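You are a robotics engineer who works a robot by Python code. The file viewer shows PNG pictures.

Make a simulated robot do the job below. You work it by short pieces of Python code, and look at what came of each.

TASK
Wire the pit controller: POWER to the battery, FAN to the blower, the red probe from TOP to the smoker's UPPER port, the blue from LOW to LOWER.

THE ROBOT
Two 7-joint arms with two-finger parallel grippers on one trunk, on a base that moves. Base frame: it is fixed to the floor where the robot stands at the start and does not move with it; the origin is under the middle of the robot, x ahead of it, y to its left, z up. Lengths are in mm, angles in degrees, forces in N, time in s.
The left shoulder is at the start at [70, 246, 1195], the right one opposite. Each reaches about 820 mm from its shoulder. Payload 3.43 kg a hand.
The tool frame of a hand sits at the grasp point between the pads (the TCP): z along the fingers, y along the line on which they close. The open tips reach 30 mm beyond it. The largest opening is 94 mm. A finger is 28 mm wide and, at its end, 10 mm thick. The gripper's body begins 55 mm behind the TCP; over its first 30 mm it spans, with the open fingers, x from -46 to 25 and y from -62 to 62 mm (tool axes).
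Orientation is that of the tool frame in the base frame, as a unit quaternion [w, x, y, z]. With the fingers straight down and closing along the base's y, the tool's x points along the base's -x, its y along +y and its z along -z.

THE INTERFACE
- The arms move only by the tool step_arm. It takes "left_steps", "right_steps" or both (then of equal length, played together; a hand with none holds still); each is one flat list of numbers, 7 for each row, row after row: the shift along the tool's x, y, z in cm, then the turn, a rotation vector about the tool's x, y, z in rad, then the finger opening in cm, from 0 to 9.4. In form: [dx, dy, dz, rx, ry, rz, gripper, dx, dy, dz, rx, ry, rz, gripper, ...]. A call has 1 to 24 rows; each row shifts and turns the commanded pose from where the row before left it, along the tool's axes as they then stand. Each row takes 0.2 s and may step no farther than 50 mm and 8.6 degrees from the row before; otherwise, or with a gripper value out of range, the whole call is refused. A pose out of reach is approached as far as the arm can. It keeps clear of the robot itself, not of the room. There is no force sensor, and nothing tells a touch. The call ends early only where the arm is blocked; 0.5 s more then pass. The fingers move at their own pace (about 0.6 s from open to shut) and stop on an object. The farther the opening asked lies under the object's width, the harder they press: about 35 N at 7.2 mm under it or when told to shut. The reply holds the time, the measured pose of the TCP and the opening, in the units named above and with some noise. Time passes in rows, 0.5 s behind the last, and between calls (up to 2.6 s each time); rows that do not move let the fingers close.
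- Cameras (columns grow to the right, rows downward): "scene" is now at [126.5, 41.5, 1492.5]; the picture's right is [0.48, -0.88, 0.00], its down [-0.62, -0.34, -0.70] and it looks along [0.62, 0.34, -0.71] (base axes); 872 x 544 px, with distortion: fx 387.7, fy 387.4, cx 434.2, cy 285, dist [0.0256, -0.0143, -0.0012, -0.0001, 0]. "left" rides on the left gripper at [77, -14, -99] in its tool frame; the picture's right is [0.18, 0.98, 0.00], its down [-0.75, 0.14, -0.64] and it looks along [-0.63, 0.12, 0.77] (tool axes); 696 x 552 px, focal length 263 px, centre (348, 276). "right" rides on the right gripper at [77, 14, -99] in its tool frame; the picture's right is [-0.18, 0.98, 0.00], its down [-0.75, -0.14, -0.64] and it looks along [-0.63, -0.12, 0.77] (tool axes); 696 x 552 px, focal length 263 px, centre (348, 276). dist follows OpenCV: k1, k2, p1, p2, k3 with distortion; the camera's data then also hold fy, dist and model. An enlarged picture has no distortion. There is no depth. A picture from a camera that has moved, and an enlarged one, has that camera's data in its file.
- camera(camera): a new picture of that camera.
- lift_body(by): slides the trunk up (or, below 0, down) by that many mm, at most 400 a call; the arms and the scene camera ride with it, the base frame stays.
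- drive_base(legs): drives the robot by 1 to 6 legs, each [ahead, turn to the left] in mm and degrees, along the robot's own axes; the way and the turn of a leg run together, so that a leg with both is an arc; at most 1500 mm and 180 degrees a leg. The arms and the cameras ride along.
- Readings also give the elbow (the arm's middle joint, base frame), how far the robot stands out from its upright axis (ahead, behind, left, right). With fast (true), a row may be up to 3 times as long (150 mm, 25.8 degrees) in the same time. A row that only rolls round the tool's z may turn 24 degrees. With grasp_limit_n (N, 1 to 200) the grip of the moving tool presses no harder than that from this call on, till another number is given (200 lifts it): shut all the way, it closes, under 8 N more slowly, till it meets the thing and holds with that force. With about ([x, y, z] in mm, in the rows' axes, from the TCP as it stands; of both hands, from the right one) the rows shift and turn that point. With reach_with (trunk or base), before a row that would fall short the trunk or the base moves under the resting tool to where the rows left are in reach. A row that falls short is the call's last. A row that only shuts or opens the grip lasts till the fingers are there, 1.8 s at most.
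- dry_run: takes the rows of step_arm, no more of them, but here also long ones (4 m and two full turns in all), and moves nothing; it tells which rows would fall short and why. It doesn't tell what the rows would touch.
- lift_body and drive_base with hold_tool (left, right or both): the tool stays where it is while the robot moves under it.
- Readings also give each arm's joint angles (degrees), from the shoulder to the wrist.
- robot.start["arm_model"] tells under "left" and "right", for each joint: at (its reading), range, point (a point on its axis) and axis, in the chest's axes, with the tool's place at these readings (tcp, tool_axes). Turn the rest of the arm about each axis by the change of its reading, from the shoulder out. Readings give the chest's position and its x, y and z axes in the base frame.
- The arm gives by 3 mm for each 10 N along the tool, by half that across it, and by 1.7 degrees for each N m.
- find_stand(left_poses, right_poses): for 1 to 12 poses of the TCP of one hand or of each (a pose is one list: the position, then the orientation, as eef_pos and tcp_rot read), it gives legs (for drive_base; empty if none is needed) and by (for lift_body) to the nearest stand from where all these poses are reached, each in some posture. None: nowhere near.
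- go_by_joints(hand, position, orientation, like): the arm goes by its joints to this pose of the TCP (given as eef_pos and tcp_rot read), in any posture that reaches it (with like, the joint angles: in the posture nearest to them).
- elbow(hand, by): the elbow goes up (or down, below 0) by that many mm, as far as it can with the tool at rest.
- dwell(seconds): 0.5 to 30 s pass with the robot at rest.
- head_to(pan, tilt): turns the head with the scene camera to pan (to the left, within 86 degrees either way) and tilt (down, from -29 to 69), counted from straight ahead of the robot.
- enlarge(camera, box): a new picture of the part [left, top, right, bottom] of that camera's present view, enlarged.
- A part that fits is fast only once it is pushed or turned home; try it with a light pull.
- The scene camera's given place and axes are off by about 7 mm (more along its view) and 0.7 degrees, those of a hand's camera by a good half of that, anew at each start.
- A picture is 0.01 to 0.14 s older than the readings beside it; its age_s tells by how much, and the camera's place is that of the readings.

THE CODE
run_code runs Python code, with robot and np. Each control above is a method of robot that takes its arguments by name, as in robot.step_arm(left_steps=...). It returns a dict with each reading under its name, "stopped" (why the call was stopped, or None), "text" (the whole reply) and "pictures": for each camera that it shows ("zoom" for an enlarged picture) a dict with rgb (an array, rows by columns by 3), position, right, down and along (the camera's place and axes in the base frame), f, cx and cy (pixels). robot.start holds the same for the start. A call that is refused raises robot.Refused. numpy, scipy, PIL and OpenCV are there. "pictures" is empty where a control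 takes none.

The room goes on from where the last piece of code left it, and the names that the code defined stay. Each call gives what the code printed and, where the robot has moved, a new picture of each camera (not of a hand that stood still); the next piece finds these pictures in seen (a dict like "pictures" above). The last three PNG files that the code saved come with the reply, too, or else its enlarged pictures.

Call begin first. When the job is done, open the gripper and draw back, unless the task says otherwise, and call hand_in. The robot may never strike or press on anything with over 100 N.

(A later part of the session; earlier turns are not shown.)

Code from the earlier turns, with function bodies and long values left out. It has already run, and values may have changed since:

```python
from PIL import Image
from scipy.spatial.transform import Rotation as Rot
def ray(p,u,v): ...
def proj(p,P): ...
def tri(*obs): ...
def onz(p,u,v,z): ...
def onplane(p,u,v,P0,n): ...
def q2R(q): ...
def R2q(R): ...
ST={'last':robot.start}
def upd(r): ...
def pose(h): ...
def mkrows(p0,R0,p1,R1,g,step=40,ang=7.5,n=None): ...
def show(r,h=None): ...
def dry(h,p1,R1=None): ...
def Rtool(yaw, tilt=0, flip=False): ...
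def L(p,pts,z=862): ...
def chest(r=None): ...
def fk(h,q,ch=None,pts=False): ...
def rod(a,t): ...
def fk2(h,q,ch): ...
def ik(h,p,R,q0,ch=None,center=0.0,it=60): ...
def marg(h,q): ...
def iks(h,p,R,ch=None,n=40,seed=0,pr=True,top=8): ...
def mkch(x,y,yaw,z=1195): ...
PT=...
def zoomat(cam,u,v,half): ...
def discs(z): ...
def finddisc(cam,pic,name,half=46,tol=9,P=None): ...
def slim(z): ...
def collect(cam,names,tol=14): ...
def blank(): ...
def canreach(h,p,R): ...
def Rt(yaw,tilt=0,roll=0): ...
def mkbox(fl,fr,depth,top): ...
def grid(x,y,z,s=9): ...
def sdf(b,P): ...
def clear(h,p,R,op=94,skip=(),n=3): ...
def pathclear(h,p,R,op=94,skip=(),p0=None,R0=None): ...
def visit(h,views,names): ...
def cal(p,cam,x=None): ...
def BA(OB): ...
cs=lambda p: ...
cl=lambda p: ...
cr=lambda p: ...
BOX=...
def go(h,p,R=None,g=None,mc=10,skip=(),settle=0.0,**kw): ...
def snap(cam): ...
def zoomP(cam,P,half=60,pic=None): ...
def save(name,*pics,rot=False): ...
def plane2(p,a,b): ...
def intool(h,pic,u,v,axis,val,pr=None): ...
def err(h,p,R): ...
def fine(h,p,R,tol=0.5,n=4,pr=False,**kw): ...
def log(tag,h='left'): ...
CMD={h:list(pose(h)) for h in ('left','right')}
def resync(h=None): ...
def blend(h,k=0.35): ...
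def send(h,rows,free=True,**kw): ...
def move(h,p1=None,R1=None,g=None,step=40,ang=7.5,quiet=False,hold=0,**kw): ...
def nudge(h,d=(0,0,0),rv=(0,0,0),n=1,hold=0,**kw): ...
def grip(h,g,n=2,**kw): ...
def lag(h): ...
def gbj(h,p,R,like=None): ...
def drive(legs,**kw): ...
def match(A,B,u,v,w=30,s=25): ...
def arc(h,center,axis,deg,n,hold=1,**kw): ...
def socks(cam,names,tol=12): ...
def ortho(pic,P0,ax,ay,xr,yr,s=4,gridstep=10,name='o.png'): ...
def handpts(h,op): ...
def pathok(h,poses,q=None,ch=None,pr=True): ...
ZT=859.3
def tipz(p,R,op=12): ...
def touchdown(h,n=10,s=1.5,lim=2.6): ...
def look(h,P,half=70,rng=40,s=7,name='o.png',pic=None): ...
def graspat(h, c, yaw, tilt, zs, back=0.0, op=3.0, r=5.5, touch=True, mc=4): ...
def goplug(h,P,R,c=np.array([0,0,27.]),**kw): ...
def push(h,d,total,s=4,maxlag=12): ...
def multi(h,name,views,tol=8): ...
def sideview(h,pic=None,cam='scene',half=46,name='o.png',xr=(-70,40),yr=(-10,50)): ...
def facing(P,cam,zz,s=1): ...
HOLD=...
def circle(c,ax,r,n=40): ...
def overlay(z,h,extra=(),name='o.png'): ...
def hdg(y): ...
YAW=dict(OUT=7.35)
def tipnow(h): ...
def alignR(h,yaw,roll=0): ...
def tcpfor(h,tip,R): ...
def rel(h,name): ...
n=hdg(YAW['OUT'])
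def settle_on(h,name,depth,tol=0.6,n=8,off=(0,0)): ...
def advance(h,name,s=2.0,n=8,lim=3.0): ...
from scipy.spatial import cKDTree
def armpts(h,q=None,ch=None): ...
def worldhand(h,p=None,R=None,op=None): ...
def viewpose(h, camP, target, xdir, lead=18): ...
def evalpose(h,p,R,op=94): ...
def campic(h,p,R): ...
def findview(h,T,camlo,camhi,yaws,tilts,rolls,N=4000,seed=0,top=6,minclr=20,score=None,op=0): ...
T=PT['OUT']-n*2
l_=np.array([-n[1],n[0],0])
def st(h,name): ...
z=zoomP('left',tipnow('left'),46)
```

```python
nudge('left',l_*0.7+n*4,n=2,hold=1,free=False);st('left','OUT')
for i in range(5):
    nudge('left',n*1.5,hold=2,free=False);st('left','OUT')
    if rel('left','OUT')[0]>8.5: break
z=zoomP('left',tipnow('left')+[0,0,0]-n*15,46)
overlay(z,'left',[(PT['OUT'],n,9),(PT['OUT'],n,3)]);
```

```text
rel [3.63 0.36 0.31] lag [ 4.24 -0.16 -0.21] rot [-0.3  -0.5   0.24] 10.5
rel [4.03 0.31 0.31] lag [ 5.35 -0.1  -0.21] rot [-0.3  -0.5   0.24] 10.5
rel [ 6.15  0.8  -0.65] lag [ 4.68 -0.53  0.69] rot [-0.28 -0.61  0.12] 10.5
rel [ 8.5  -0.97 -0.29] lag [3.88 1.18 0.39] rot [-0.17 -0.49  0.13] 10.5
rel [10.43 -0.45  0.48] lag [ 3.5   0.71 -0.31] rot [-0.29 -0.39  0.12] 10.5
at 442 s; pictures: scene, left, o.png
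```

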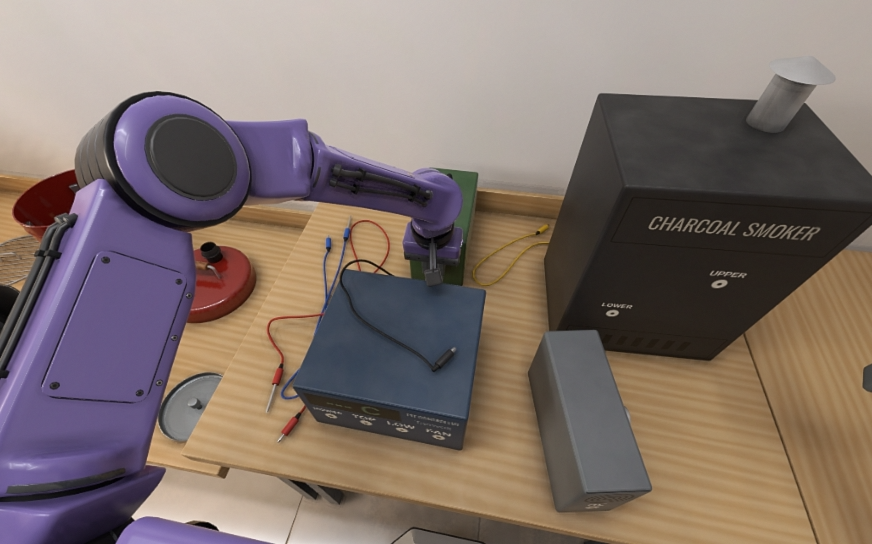

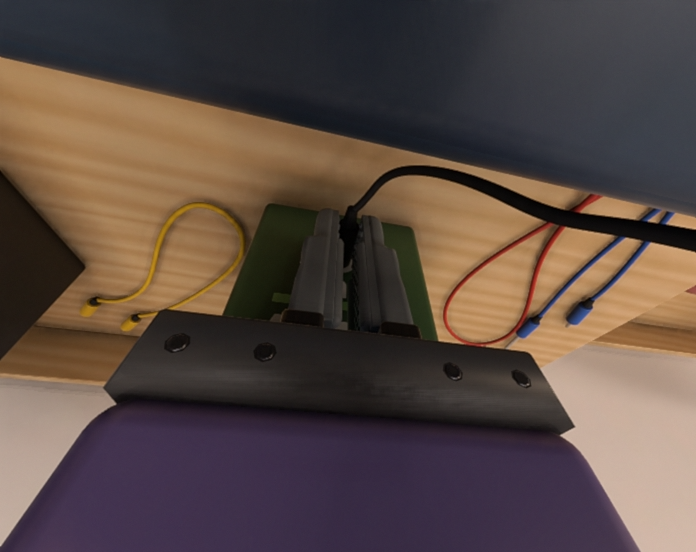

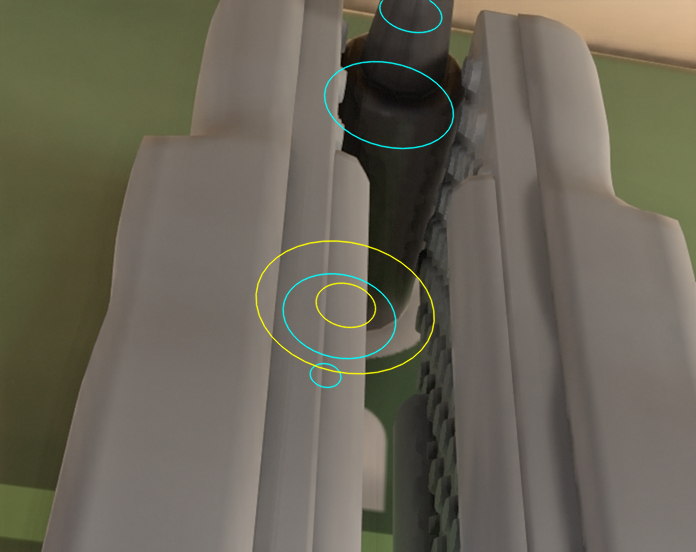

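```python
p,R=pose('left');print(z['position']-cal(campic('left',p,R),'left')['position'])
upd(robot.dwell(seconds=0.6));st('left','OUT')
for i in range(3):
    nudge('left',n*1.5,hold=3,free=False);st('left','OUT')
upd(robot.dwell(seconds=0.6));st('left','OUT')
z=zoomP('left',tipnow('left')-n*15,46)
p,R=pose('left');print(z['position']-cal(campic('left',p,R),'left')['position'])
overlay(z,'left',[(PT['OUT'],n,9),(PT['OUT'],n,3)]);
```

```text
[-2.75 -1.03 -1.35]
rel [10.53 -0.46  0.38] lag [ 3.4   0.73 -0.21] rot [-0.29 -0.39  0.12] 10.5
rel [10.72 -0.49  0.45] lag [ 4.6   0.77 -0.41] rot [-0.28 -0.61  0.12] 10.5
rel [10.67 -0.55  0.39] lag [ 6.1   0.77 -0.41] rot [-0.28 -0.73  0.23] 10.5
rel [10.72 -0.52  0.42] lag [ 7.49  0.68 -0.51] rot [-0.28 -0.85  0.35] 10.5
rel [10.72 -0.52  0.42] lag [ 7.49  0.68 -0.51] rot [-0.28 -0.85  0.35] 10.5
[-1.86 -0.59 -0.87]
at 445 s; pictures: scene, o.png
```

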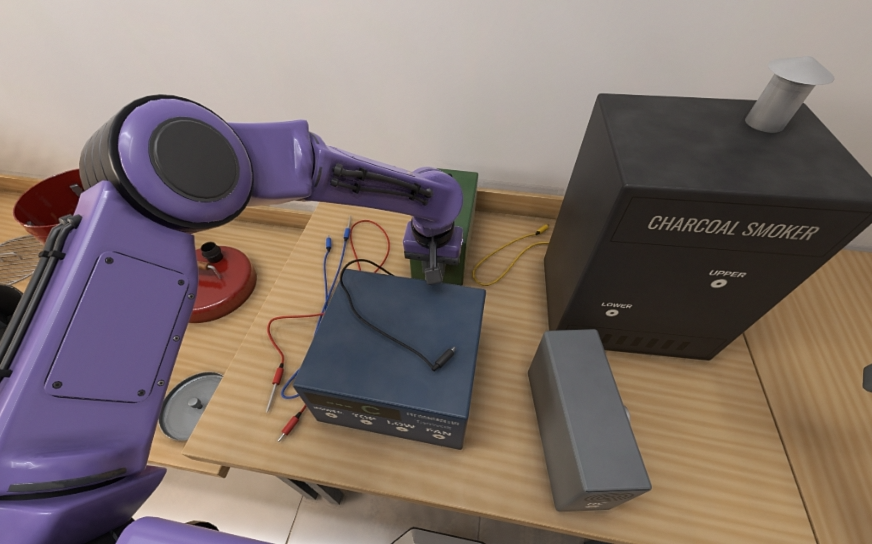

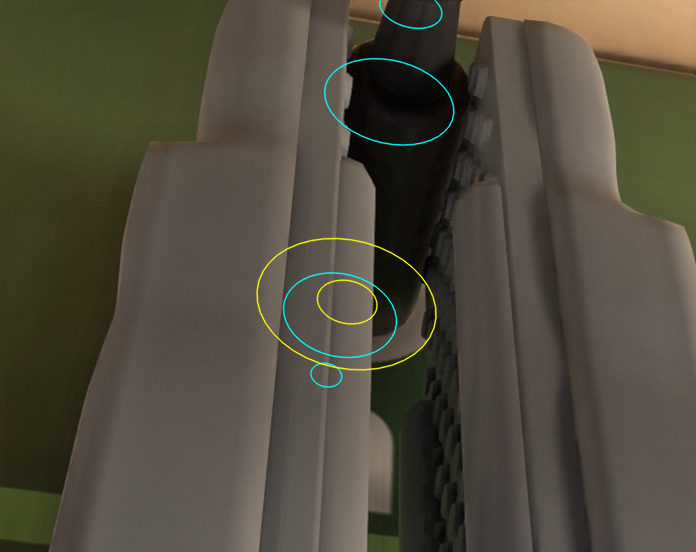

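```python
def campose(h):
    pic=robot.camera(camera=h)['pictures'][h];s=1 if h=='right' else -1
    Cw=np.column_stack([pic['right'],pic['down'],pic['along']])
    Ct=np.column_stack([[-0.1845*s,0.9829,0],[-0.7534,-0.141*s,-0.642],[-0.631,-0.119*s,0.7665]])
    U,_,Vt=np.linalg.svd(Cw@Ct.T);R=U@Vt
    return pic['position']-R@[77,14*s,-99],R
def rel2(h,name):
    p,R=campose(h);n=hdg(YAW[name]);l=np.array([-n[1],n[0],0]);d=p+R@HOLD[h]['tip']-PT[name];return np.array([d@n,d@l,d[2]])
print('cam',rel2('left','OUT'))
nudge('left',-n*7,n=3,hold=2,free=False);st('left','OUT');print('cam',rel2('left','OUT'))
nudge('left',-n*3,n=2,hold=2,free=False);st('left','OUT');print('cam',rel2('left','OUT'))
nudge('left',n*8,n=3,hold=2,free=False);st('left','OUT');print('cam',rel2('left','OUT'))
nudge('left',-n*4,n=2,hold=2,free=False);st('left','OUT');print('cam',rel2('left','OUT'))
grip('left',2.6,2);st('left','OUT');print('cam',rel2('left','OUT'))
nudge('left',(0,0,20),n=3,hold=1)
nudge('left',np.array([0,0,90])-n*10,n=5,hold=1)
```

```text
cam [ 8.53 -0.72 -0.73]
rel [10.77 -0.61  0.43] lag [ 0.7   0.75 -0.21] rot [-0.2  -0.26  0.24] 10.5
cam [ 8.86 -1.53 -0.03]
rel [10.82 -0.53  0.53] lag [-2.18  0.84 -0.11] rot [-0.31  0.07  0.01] 10.5
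cam [ 8.24 -1.75 -0.1 ]
rel [10.79 -0.46  0.42] lag [ 5.59  0.67 -0.31] rot [-0.42 -0.51  0.34] 10.5
cam [ 9.69 -1.74 -1.9 ]
rel [10.74 -0.45  0.38] lag [ 1.69  0.65 -0.21] rot [-0.3  -0.39  0.24] 10.5
cam [ 9.7  -0.65  0.42]
opening 25.3
rel [12.9   0.65  0.93] lag [-0.26 -0.41 -0.51] rot [-0.32  0.07  0.12] 25.3
cam [11.7   0.05  1.73]
at 453 s; pictures: scene, right, left
```

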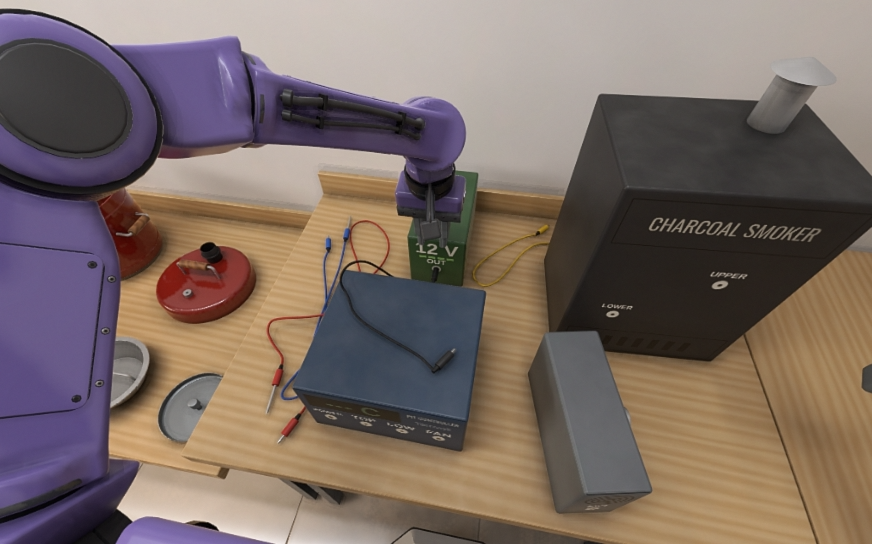

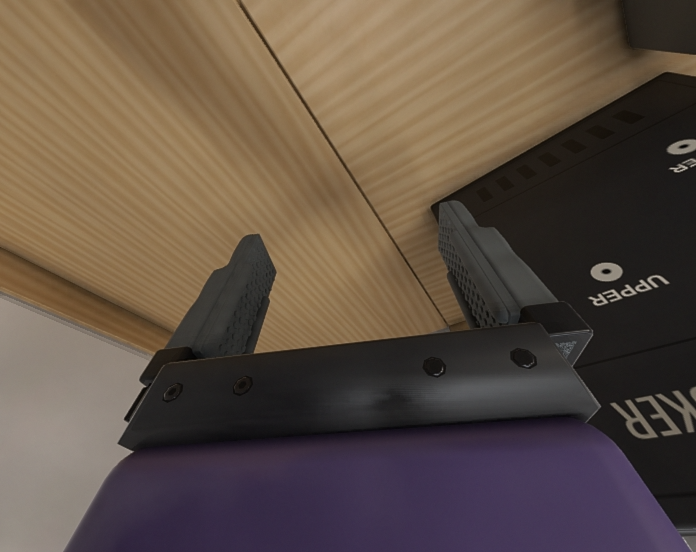

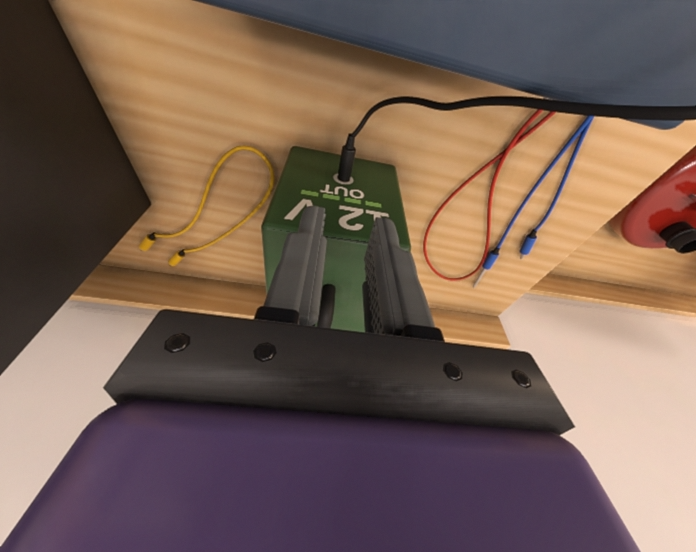

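```python
def blend(h,k=0.2):
    p,R=pose(h);c,C=CMD[h];CMD[h]=[c+k*(p-c),C@Rot.from_rotvec(k*Rot.from_matrix(C.T@R).as_rotvec()).as_matrix()]
go('left',[830,290,1070],Rt(-40,5),g=9.4)
go('left',[845,310,1065],Rt(-83,0),settle=0.8)
z=zoomP('left',PT['OUT']-n*15,46)
ortho(z,PT['OUT'],n,np.array([0,0,-1.]),(-50,20),(-25,25),s=9);
```

```text
left [ 827.7  288.1 1070.1] z [0.065, -0.054, -0.996] y [0.645, 0.764, 0.001] open 93.8 J [125.0, 20.0, 46.0, 76.0, -25.0, -81.0, 12.0] elb [521.0, 441.0, 1335.0]
left [ 846.2  311.8 1064.1] z [-0.003, 0.003, -1.0] y [0.992, 0.124, -0.003] open 93.8 J [116.0, 20.0, 54.0, 65.0, -28.0, -95.0, -28.0] elb [538.0, 434.0, 1303.0]
at 458 s; pictures: scene, left, o.png
```

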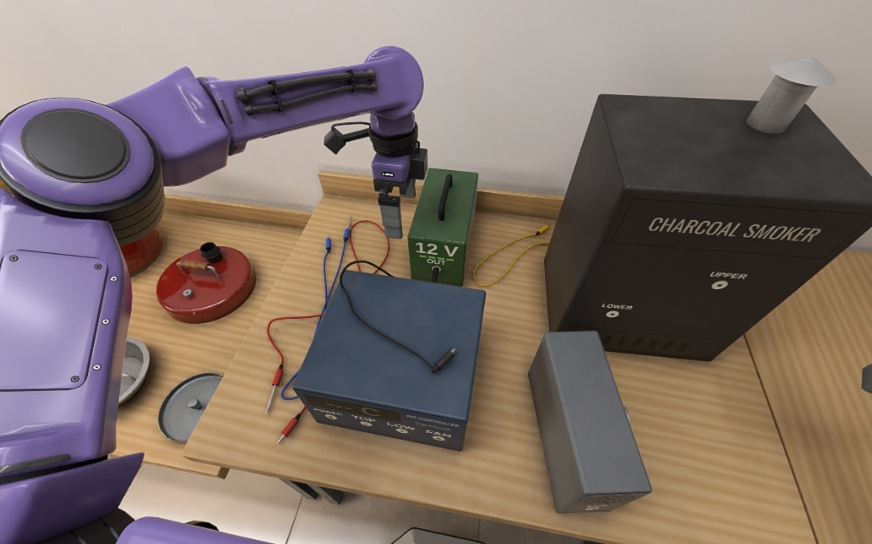

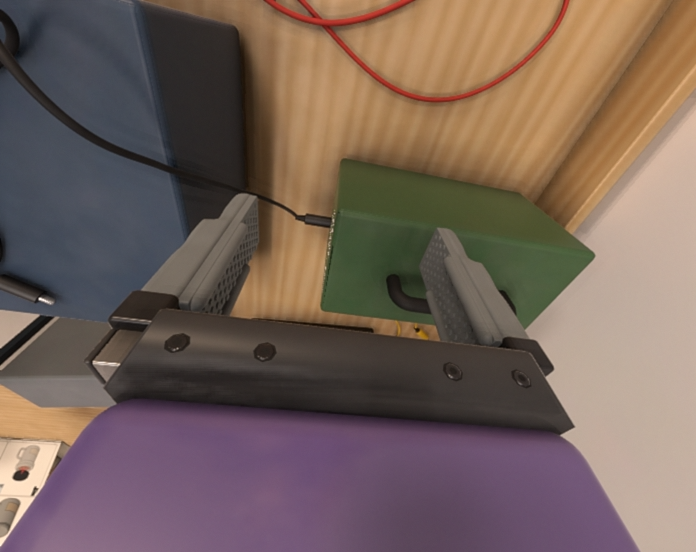

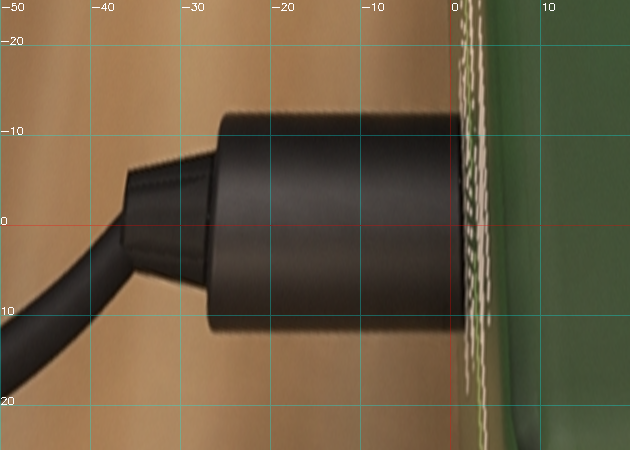

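```python
import copy
BOX0=copy.deepcopy(BOX)
BOX['ctl']['c']=BOX['ctl']['c']+hdg(6.2)*45
BOX['smoker']=mkbox((771,6),(818,-268),213,1221)
ych=[((926,115),-20),((960,100),-20),((926,178),-15),((960,158),-32),((995,134),-38),((900,126),-30)]
for ch in (chest(),mkch(300,85,6.8,1150)):
  print('chest',ch[0])
  for (xy,yw) in ych:
    best=[]
    for dy in (-20,0,20):
      for th in (0,10,20,30):
        R=Rt(yw+dy,th);t=np.radians(th);p=np.array([xy[0],xy[1],ZT])-R@[-10 if th else 0,0,30]+[0,0,1]
        c=clear('left',p,R,20,skip=[('finger','table')])[0]
        q,e=ik('left',p,R,ST['last']['left_joint angles'],ch)
        lk=min(sdf(b,armpts('left',q,ch)).min() for b in BOX.values())-50
        if e<1: best.append((min(c[0],round(lk)),c,yw+dy,th,round(q[3])))
    best.sort(reverse=True);print(xy,best[:2])
BOX=copy.deepcopy(BOX0);BOX['smoker']=mkbox((771,6),(818,-268),213,1221)
```

```text
chest [ 250.7   79.1 1194.3]
(926, 115) [(15.0, (15.0, 'body', 'ctl'), 0, 20, 41), (-7.1, (-7.1, 'body', 'ctl'), 0, 30, 56)]
(960, 100) [(4.4, (4.4, 'body', 'smoker'), 0, 30, 33), (-5.8, (-5.8, 'cam', 'ctl'), -20, 30, 40)]
(926, 178) [(-38.5, (-38.5, 'body', 'batt'), 5, 10, 29), (-38.6, (-38.6, 'body', 'batt'), 5, 30, 64)]
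(960, 158) [(-33.6, (-33.6, 'body', 'batt'), -12, 20, 28), (-38.4, (-38.4, 'body', 'batt'), -12, 30, 50)]
(995, 134) []
(900, 126) [(-7.5, (-7.5, 'cam', 'ctl'), -10, 10, 40), (-9.4, (-9.4, 'body', 'batt'), -50, 10, 35)]
chest [ 300.   85. 1150.]
(926, 115) [(17.9, (17.9, 'body', 'batt'), 0, 10, 52), (15.0, (15.0, 'body', 'ctl'), 0, 20, 66)]
(960, 100) [(8.4, (8.4, 'cam', 'batt'), -40, 10, 23), (6.4, (6.4, 'body', 'smoker'), -20, 10, 27)]
(926, 178) [(-38.5, (-38.5, 'body', 'batt'), 5, 10, 61), (-38.5, (-38.5, 'body', 'batt'), 5, 0, 37)]
(960, 158) [(-27.9, (-27.9, 'body', 'batt'), -12, 10, 43), (-29.6, (-29.6, 'cam', 'batt'), -52, 10, 36)]
(995, 134) [(-13.7, (-13.7, 'body', 'batt'), -18, 20, 40), (-21.9, (-21.9, 'body', 'batt'), -18, 30, 57)]
(900, 126) [(8.2, (8.2, 'cam', 'batt'), -50, 0, 43), (2.2, (2.2, 'cam', 'ctl'), -10, 0, 43)]
at 458 s; pictures: none, as the robot has not moved
```

```python
go('left',[760,460,1130],Rt(-30,-15),settle=0.8)
pic=snap('left');z=zoomP('left',[720,430,860],230,pic)
a=ortho(pic,[0,0,861],np.array([0,-1.,0]),np.array([-1.,0,0]),(-620,-250),(-1060,-420),s=1.3,gridstep=50,name=None)
sc=snap('scene');z=zoomP('scene',[700,430,860],150,sc)
b=ortho(z,[0,0,861],np.array([0,-1.,0]),np.array([-1.,0,0]),(-620,-250),(-1060,-420),s=1.3,gridstep=50,name=None)
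Image.fromarray(np.hstack([a,b])).save('o.png')
```

```text
left [ 760.7  460.  1131.3] z [-0.222, 0.129, -0.966] y [0.501, 0.866, 0.001] open 93.8 J [136.0, 29.0, 32.0, 74.0, -11.0, -112.0, 18.0] elb [477.0, 482.0, 1364.0]
at 461 s; pictures: scene, left, o.png
```

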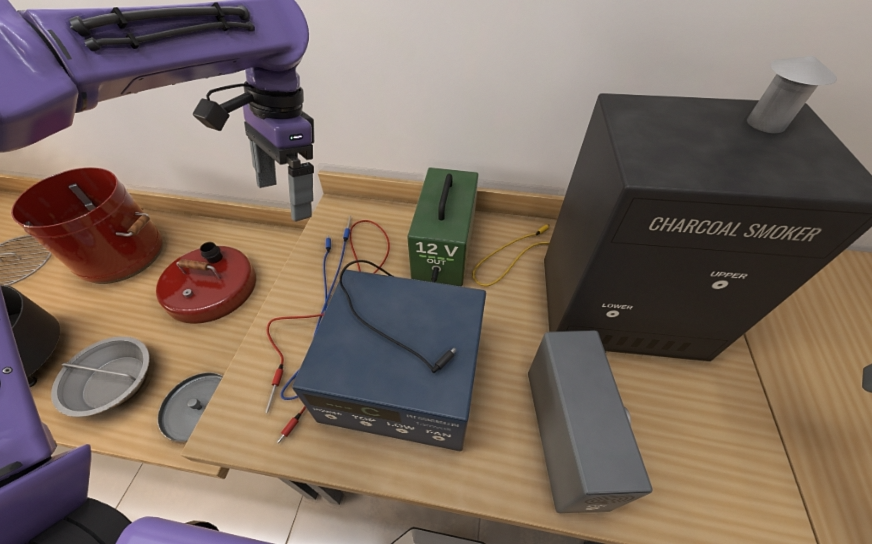

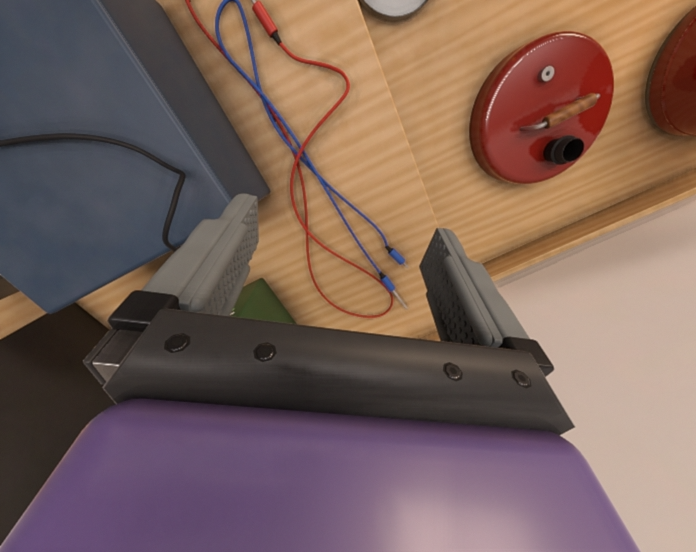

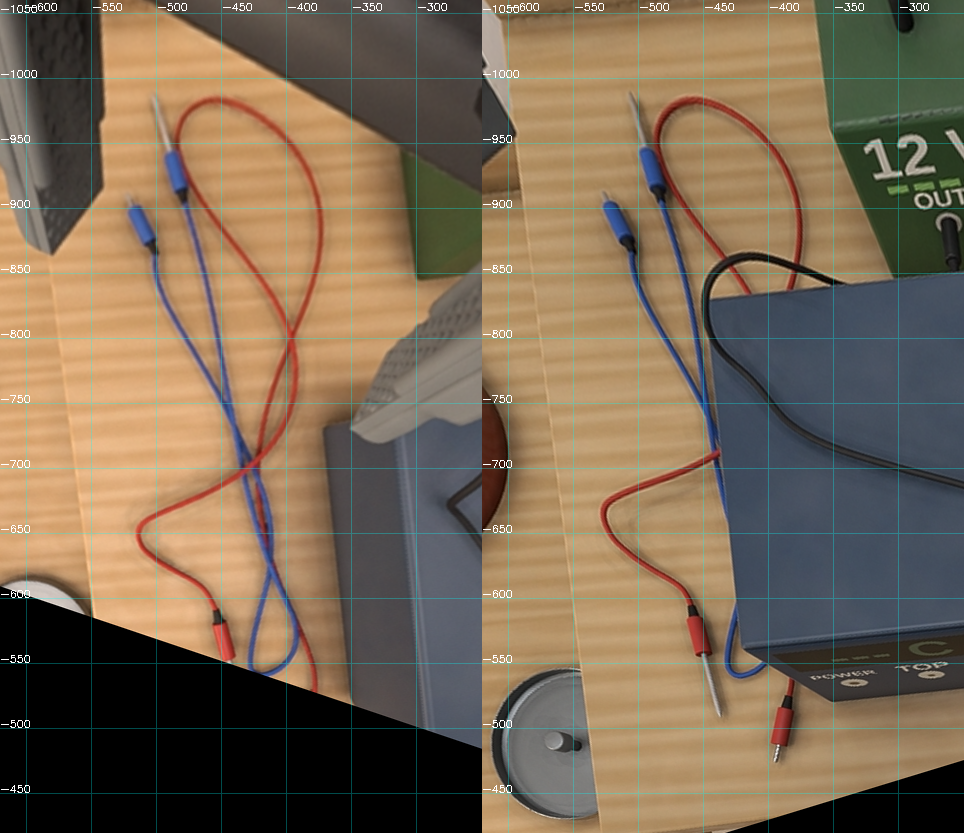

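```python
go('left',[650,380,1130],Rt(0,0),g=0.0)
drive([[-130,0]])
fw=hdg(6.25);b=BOX['ctl'];fc=b['c']-b['R'][:,0]*b['h'][0];print('front centre',fc)
Rp=Rt(6.25,3)
go('left',np.r_[(fc-fw*45)[:2],1060],Rp)
go('left',np.r_[(fc-fw*24)[:2],957],Rp,mc=3,step=15,settle=0.5)
nudge('left',fw*7,n=3,hold=1,free=False);lag('left')
push('left',fw,36,maxlag=13.2)
```

```text
left [ 650.4  381.8 1129.4] z [0.0, 0.002, -1.0] y [0.0, 1.0, 0.002] open 0.1 J [164.0, 42.0, 24.0, 116.0, -22.0, -86.0, 55.0] elb [358.0, 524.0, 1401.0]
base [120.0, 63.8, 6.8] None
left [ 520.9  367.3 1129.4] z [-0.002, -0.0, -1.0] y [-0.002, 1.0, 0.0] open 0.1 J [164.0, 42.0, 24.0, 116.0, -22.0, -86.0, 55.0] elb [228.0, 510.0, 1402.0]
right [ 531.5 -345.7 1131.7] z [0.086, -0.021, -0.996] y [0.256, 0.967, 0.001] open 94.2 J [97.0, 101.0, 106.0, 121.0, -32.0, -136.0, 93.0] elb [226.0, -461.0, 1198.0]
front centre [528.57 232.37 929.8 ]
left [ 481.5  228.1 1059.1] z [0.05, 0.011, -0.999] y [-0.106, 0.994, 0.005] open 0.1 J [156.0, 23.0, 36.0, 128.0, -29.0, -60.0, 75.0] elb [283.0, 427.0, 1437.0]
left [503.  230.2 957.2] z [0.054, 0.005, -0.999] y [-0.106, 0.994, -0.001] open 0.1 J [141.0, 14.0, 30.0, 125.0, -46.0, -42.0, 76.0] elb [355.0, 399.0, 1401.0]
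pos [510.  230.5 956.3] lag [1.02 0.21 0.52] [0.03 0.13 0.25] open 0.1
pos [514.9 230.7 957.2] lag [ 0.1   0.44 -0.38] [-0.07 -0.11  0.13] open 0.1
pos [515.5 230.  956.1] lag [3.48 1.58 0.72] [ 0.05 -0.33  0.14] open 0.1
pos [516.7 230.4 957.5] lag [ 6.25  1.61 -0.68] [-0.04 -0.79  0.25] open 0.1
pos [516.8 230.3 957.4] lag [10.13  2.15 -0.58] [ 0.08 -0.91  0.26] open 0.1
pos [519.8 232.1 956.3] lag [11.11  0.78  0.52] [ 0.08 -0.9   0.14] open 0.1
pos [523.1 232.9 956.6] lag [11.78  0.42  0.22] [ 0.08 -0.9   0.14] open 0.1
pos [529.9 233.6 956.8] lag [8.96 0.15 0.02] [ 0.08 -0.9   0.14] open 0.1
pos [531.7 234.1 955.1] lag [11.13  0.09  1.72] [ 0.08 -0.9   0.14] open 0.1
pos [536.2 232.4 955.6] lag [10.61  2.22  1.22] [-0.03 -0.91  0.13] open 0.1
at 480 s; pictures: scene, right, left
```

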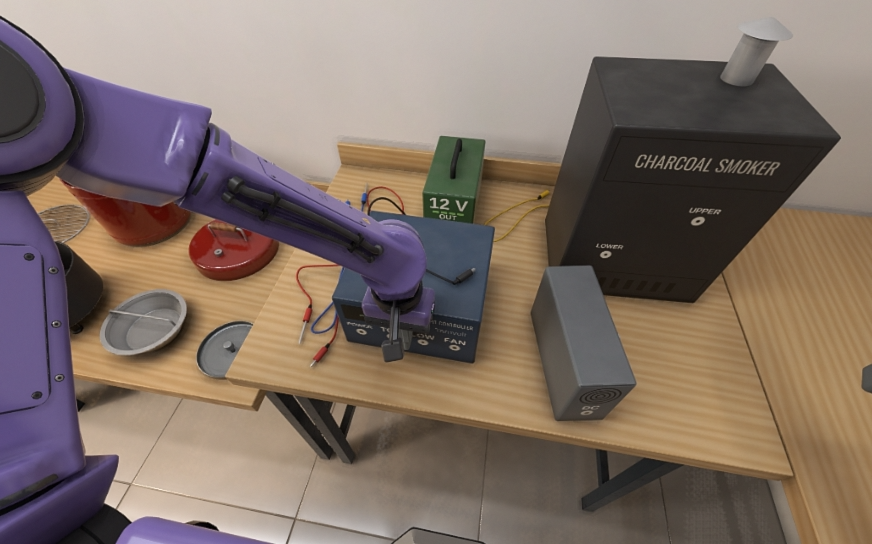

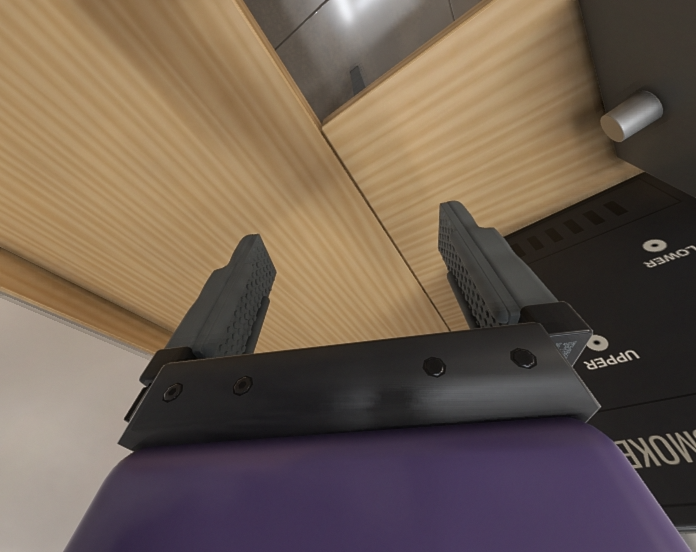

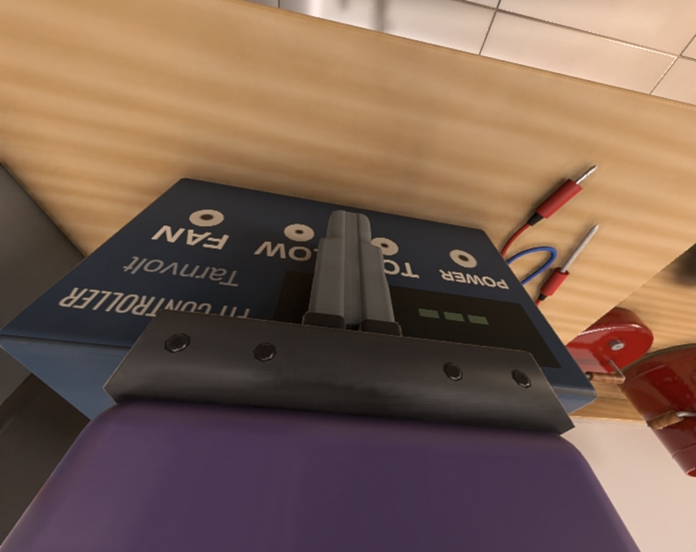

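```python
push('left',fw,24,maxlag=13.2)
p_end=pose('left')[0]
nudge('left',-fw*25,n=5,hold=1,free=False);lag('left')
dsp=(p_end-np.array([515.8,230.2,957]))@fw;print('moved',dsp)
BOX['ctl']['c']=BOX['ctl']['c']+fw*dsp
b=BOX['ctl'];fc=b['c']-b['R'][:,0]*b['h'][0];lf=b['R'][:,1]
for i,k in enumerate(['POWER','TOP','LOW','FAN']):
    PT[k]=np.r_[(fc+lf*(82.8-55.2*i))[:2],909.7];print(k,PT[k])
def survey(h,names,views,tol=7):
    O={k:[] for k in names}
    for p,R in views:
        try: go(h,p,R,settle=0.8,mc=8)
        except Exception as e: print(e);continue
        pic=snap(h);got=[]
        for name in names:
            if (PT[name]-pic['position'])@pic['along']<20: continue
            u,v=proj(pic,PT[name])
            if not(15<u<680 and 15<v<320):continue
            z=cal(zoomat(h,u,v,46),h);best=None
            for d in discs(z):
                o,dr=ray(z,d[6],d[7]);e=np.linalg.norm(np.cross(PT[name]-o,dr))
                if e<tol and (best is None or e<best[0]):best=(e,d)
            if best:O[name].append((slim(z),best[1][6],best[1][7]));got.append((name,round(float(best[0]),1)))
        print('   ',got)
    for k in names:
        if len(O[k])>=2:X,e=tri(*O[k]);print(k,X,'was',PT[k],e);O[k]=(X,O[k])
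    return O
grip('left',9.4,1)
SV=survey('left',['POWER','TOP','LOW','FAN'],[([505,290,935],Rt(6,20)),([500,235,930],Rt(35,20)),([490,300,935],Rt(-30,20)),([510,215,1000],Rt(6,5)),([510,185,930],Rt(6,22))])
blank()
```

```text
pos [539.8 234.5 955.3] lag [10.99  0.56  1.52] [-0.02 -1.14  0.25] open 0.1
pos [542.7 234.7 956. ] lag [12.06  0.8   0.82] [-0.14 -1.03  0.24] open 0.1
pos [547.6 235.4 955.5] lag [11.14  0.53  1.32] [ 0.09 -1.02  0.14] open 0.1
pos [551.8 234.9 957. ] lag [10.92  1.47 -0.18] [-0.15 -0.92  0.24] open 0.1
pos [555.  234.3 956.4] lag [11.69  2.5   0.42] [ 0.1  -1.13  0.14] open 0.1
pos [559.9 234.9 955.6] lag [10.77  2.34  1.22] [-0.03 -0.91  0.13] open 0.1
pos [543.1 235.2 954.9] lag [ 2.72 -0.68  1.92] [-0.08  0.12  0.02] open 0.1
moved 44.34955882740855
POWER [563.64 319.5  909.7 ]
TOP [569.65 264.63 909.7 ]
LOW [575.66 209.76 909.7 ]
FAN [581.66 154.89 909.7 ]
opening 93.7
left [502.9 287.1 932.8] z [0.339, 0.035, -0.94] y [-0.103, 0.995, 0.0] open 93.7 J [148.0, 3.0, 15.0, 136.0, -114.0, -17.0, 129.0] elb [337.0, 344.0, 1424.0]
    [('POWER', 0.9), ('TOP', 1.1), ('FAN', 1.3)]
left [498.9 234.4 929.4] z [0.28, 0.2, -0.939] y [-0.575, 0.818, 0.003] open 93.7 J [148.0, -11.0, 27.0, 130.0, -72.0, -26.0, 138.0] elb [344.0, 271.0, 1420.0]
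    [('POWER', 0.3), ('TOP', 0.4), ('FAN', 0.5)]
left [489.  299.9 933.3] z [0.296, -0.172, -0.94] y [0.502, 0.865, 0.0] open 93.7 J [149.0, 14.0, 7.0, 138.0, -141.0, -5.0, 103.0] elb [321.0, 405.0, 1419.0]
    [('POWER', 1.1), ('TOP', 1.1), ('LOW', 1.1)]
every row is in reach
left [ 511.2  214.7 1001.1] z [0.082, 0.006, -0.997] y [-0.106, 0.994, -0.002] open 93.7 J [147.0, 15.0, 34.0, 124.0, -38.0, -47.0, 76.0] elb [330.0, 394.0, 1419.0]
    [('TOP', 2.1), ('LOW', 2.2)]
every row is in reach
left [508.7 184.4 928.5] z [0.373, 0.043, -0.927] y [-0.103, 0.995, 0.004] open 93.7 J [138.0, 1.0, 34.0, 130.0, -94.0, -37.0, 130.0] elb [369.0, 332.0, 1394.0]
    [('LOW', 1.7), ('FAN', 1.7)]
POWER [564.27 320.54 909.51] was [563.64 319.5  909.7 ] [0.21 0.08 0.27]
TOP [570.25 265.87 909.59] was [569.65 264.63 909.7 ] [0.5  0.48 0.45 0.93]
LOW [575.63 211.42 909.9 ] was [575.66 209.76 909.7 ] [0.6  0.7  0.93]
FAN [582.01 155.88 908.95] was [581.66 154.89 909.7 ] [0.07 0.62 0.61]
at 501 s; pictures: scene, right, left, blank.png
```

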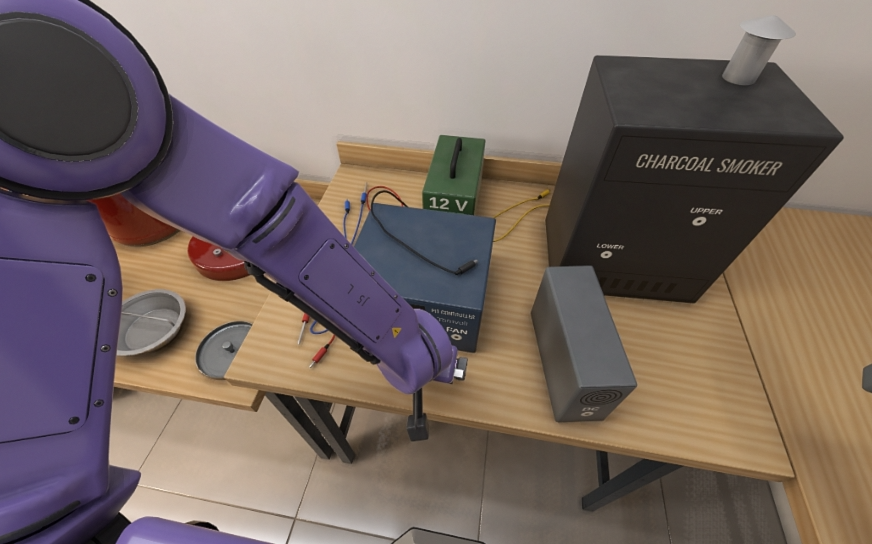

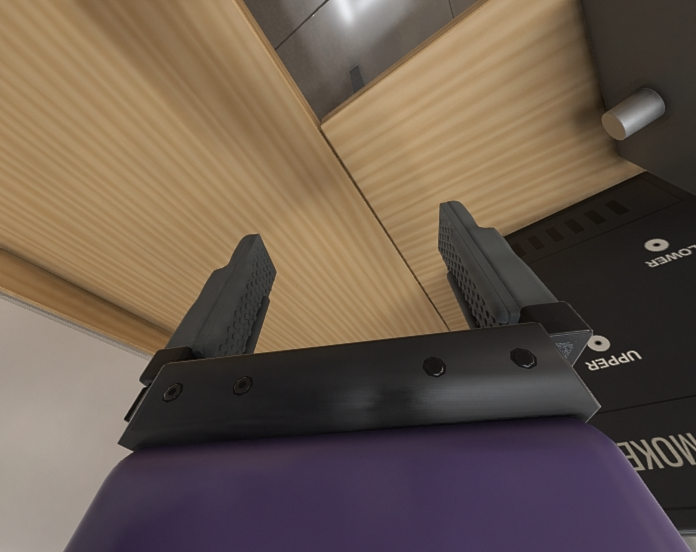

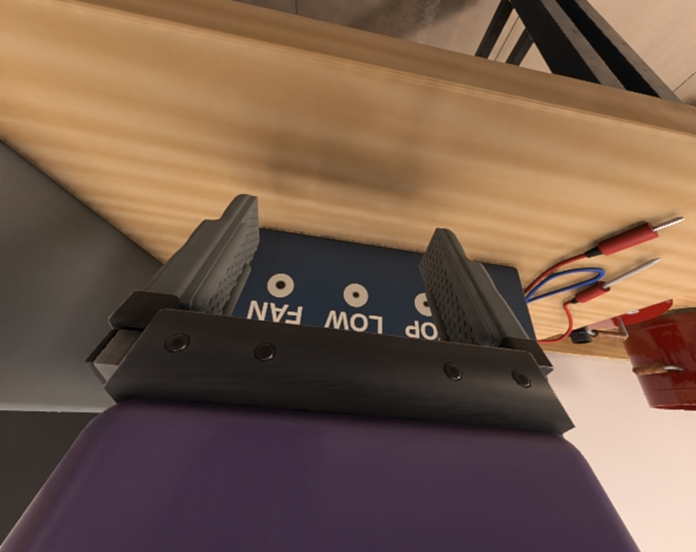

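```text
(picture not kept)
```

```python
cm=np.mean([SV[k][0] for k in SV],0);lf=hdg(96.15)
for i,k in enumerate(['POWER','TOP','LOW','FAN']): PT[k]=cm+lf*(82.8-55.2*i);YAW[k]=6.15;print(k,PT[k])
BOX['ctl']=mkbox((cm+lf*118.5)[:2],(cm-lf*118.5)[:2],215.5,1000.5)
go('left',[510,220,1070],Rt(0,10),g=3.0)
def elbow(h,by):
    r=upd(robot.elbow(hand=h,by=by));show(r,h);return r
elbow('left',-150)
sc=snap('scene');print(onz(sc,466,266,1006),onz(sc,478,260,1006),onz(sc,456,273,1006))
go('left',[655,180,1075],Rt(-30,0),settle=0.8)
a=look('left',[662,172,1006]);b=look('scene',[662,172,1006],half=46)
Image.fromarray(np.hstack([a,b])).save('o.png')
```

```text
POWER [564.17 320.75 909.49]
TOP [570.09 265.87 909.49]
LOW [576.   210.99 909.49]
FAN [581.91 156.1  909.49]
left [ 512.1  218.5 1069.9] z [0.175, -0.006, -0.984] y [0.005, 1.0, -0.006] open 29.8 J [151.0, 28.0, 42.0, 127.0, -42.0, -62.0, 78.0] elb [296.0, 452.0, 1416.0]
left [ 512.4  218.6 1069.9] z [0.175, -0.006, -0.984] y [0.005, 1.0, -0.006] open 29.8 J [110.0, 46.0, 81.0, 126.0, -54.0, -100.0, 103.0] elb [347.0, 528.0, 1270.0]
[ 662.22  165.84 1006.  ] [ 680.95  149.88 1006.  ] [ 642.83  177.73 1006.  ]
left [ 655.2  181.6 1073.1] z [-0.004, -0.001, -1.0] y [0.5, 0.866, -0.003] open 29.8 J [101.0, 21.0, 86.0, 80.0, -43.0, -113.0, 59.0] elb [430.0, 427.0, 1246.0]
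at 507 s; pictures: scene, left, o.png
```

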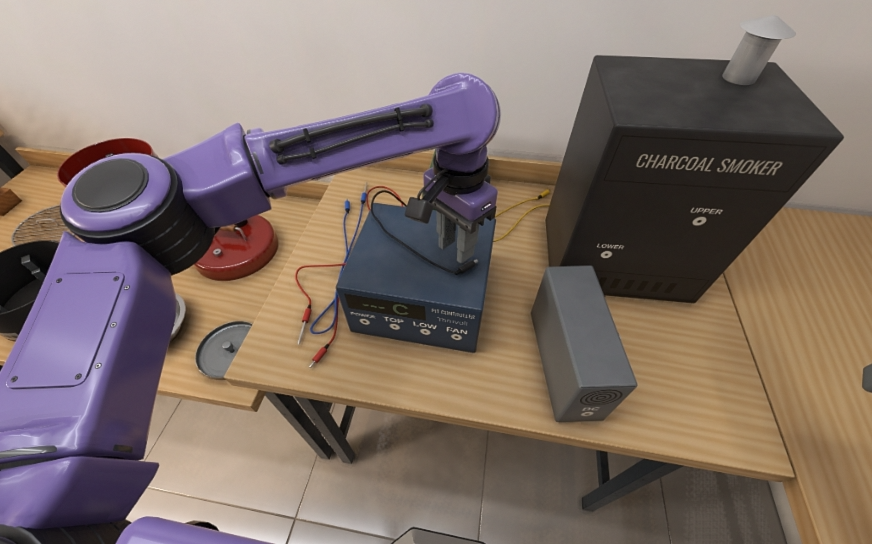

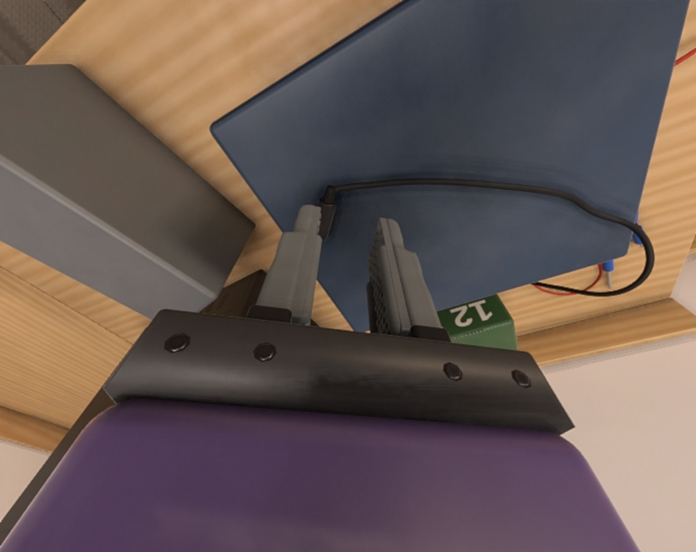

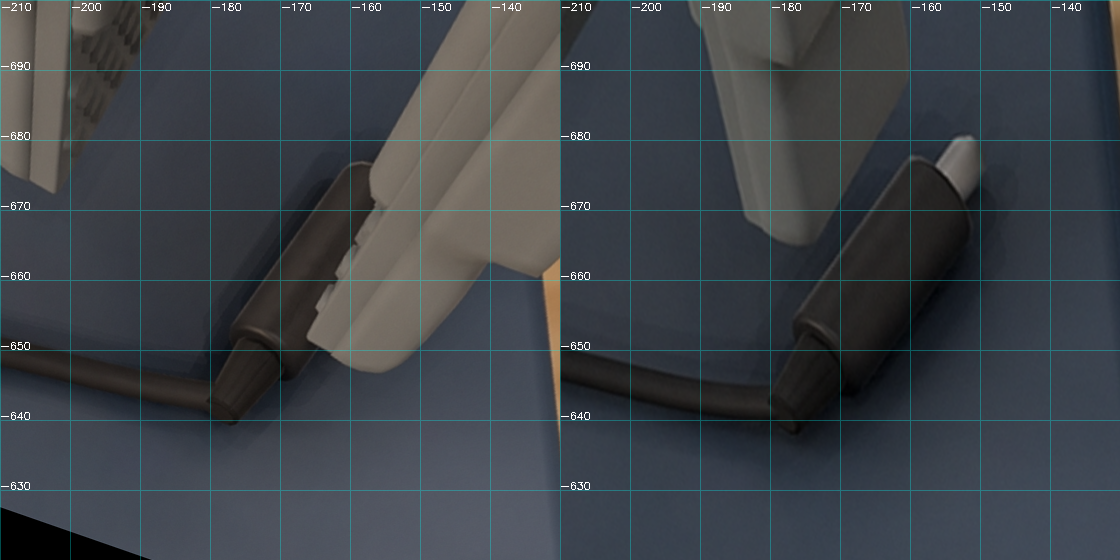

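```python
def sethold(h,c_,tilt,pin,pr,zs,r=5.7):
    t=np.radians(tilt);ax=np.array([-np.cos(t),0,np.sin(t)])
    c=np.array([c_[0],0,c_[2]]);HOLD[h]=dict(tip=c+ax*(13.75+pin),ax=ax,pin=pin,pr=pr);print(HOLD[h])
c_,a_=graspat('left',(660.2,164.6),-35.2,17,1000.5,back=2.5,r=5.7);print(c_,a_)
sethold('left',c_,17,9.4,2.7,1000.5)
nudge('left',(0,0,40),n=4)
cam=snap('scene')['position']
P=np.array([660,290,1130.]);R=facing(P,cam,[0.3,-1,-0.7])
goplug('left',P,R,settle=1,step=20)
im,z=sideview('left')
```

```text
clear [(78.1, 'body', 'ctl'), (95.3, 'cam', 'ctl'), (106.4, 'finger', 'blower')]
left [ 650.6  171.6 1065. ] z [0.241, -0.168, -0.956] y [0.576, 0.817, 0.002] open 29.8 J [94.0, 32.0, 93.0, 97.0, -64.0, -95.0, 53.0] elb [407.0, 473.0, 1216.0]
touch [ 652.4  170.2 1033.4] tipz 1000.57 lag [-1.57  0.93 -3.15]
opening 10.6
pos [ 650.9  170.7 1033.1] lag [-0.07  0.43  0.  ] [ 0.08  0.08 -0.01] open 10.6
[-2.7   0.37 28.98] [-0.96 -0.    0.29]
{'tip': array([-24.84,   0.  ,  35.75]), 'ax': array([-0.96,  0.  ,  0.29]), 'pin': 9.4, 'pr': 2.7}
left [ 660.5  313.6 1140.1] z [0.07, -0.905, -0.419] y [0.711, 0.34, -0.616] open 10.5 J [73.0, 53.0, 120.0, 81.0, -15.0, -92.0, 2.0] elb [328.0, 555.0, 1152.0]
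view dir in tool [ 0.  1. -0.]
at 519 s; pictures: scene, left, o.png
```

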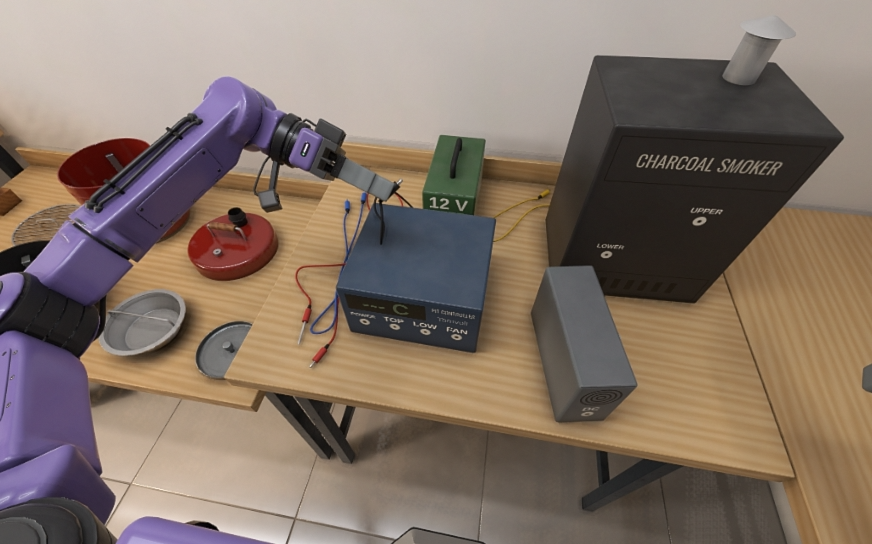

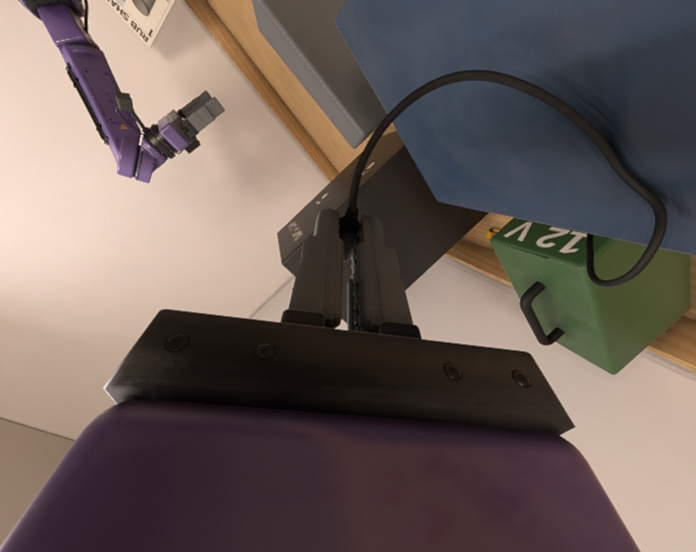

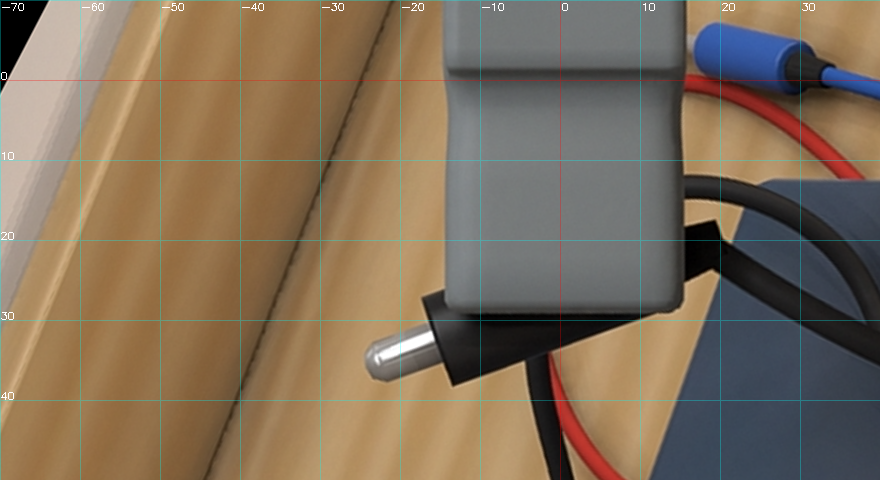

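```python
t=np.radians(18.2);HOLD['left'].update(tip=np.array([-24.9,0,36.0]),ax=np.array([-np.cos(t),0,np.sin(t)]))
goplug('left',[720,380,1130],Rt(-30,25),step=15)
goplug('left',[775,480,1100],Rt(0,30),step=15)
goplug('left',[770,590,1000],Rt(15,35),step=12,settle=0.6)
U1=snap('scene')
goplug('left',[745,570,930],Rt(15,30),step=12,settle=0.6)
```

```text
left [ 708.8  385.9 1154. ] z [0.366, -0.211, -0.906] y [0.499, 0.867, -0.0] open 10.5 J [95.0, 50.0, 105.0, 83.0, -56.0, -101.0, 28.0] elb [344.0, 541.0, 1218.0]
left [ 762.   480.7 1124. ] z [0.502, -0.006, -0.865] y [0.002, 1.0, -0.006] open 10.6 J [94.0, 50.0, 101.0, 72.0, -74.0, -88.0, 42.0] elb [344.0, 542.0, 1211.0]
left [ 758.1  587.1 1021.5] z [0.552, 0.15, -0.82] y [-0.253, 0.967, 0.006] open 10.5 J [86.0, 57.0, 95.0, 70.0, -88.0, -68.0, 43.0] elb [318.0, 563.0, 1176.0]
left [732.8 567.5 952.3] z [0.483, 0.132, -0.866] y [-0.259, 0.966, 0.002] open 10.5 J [83.0, 58.0, 88.0, 74.0, -89.0, -64.0, 47.0] elb [307.0, 567.0, 1169.0]
at 530 s; pictures: scene, left
```

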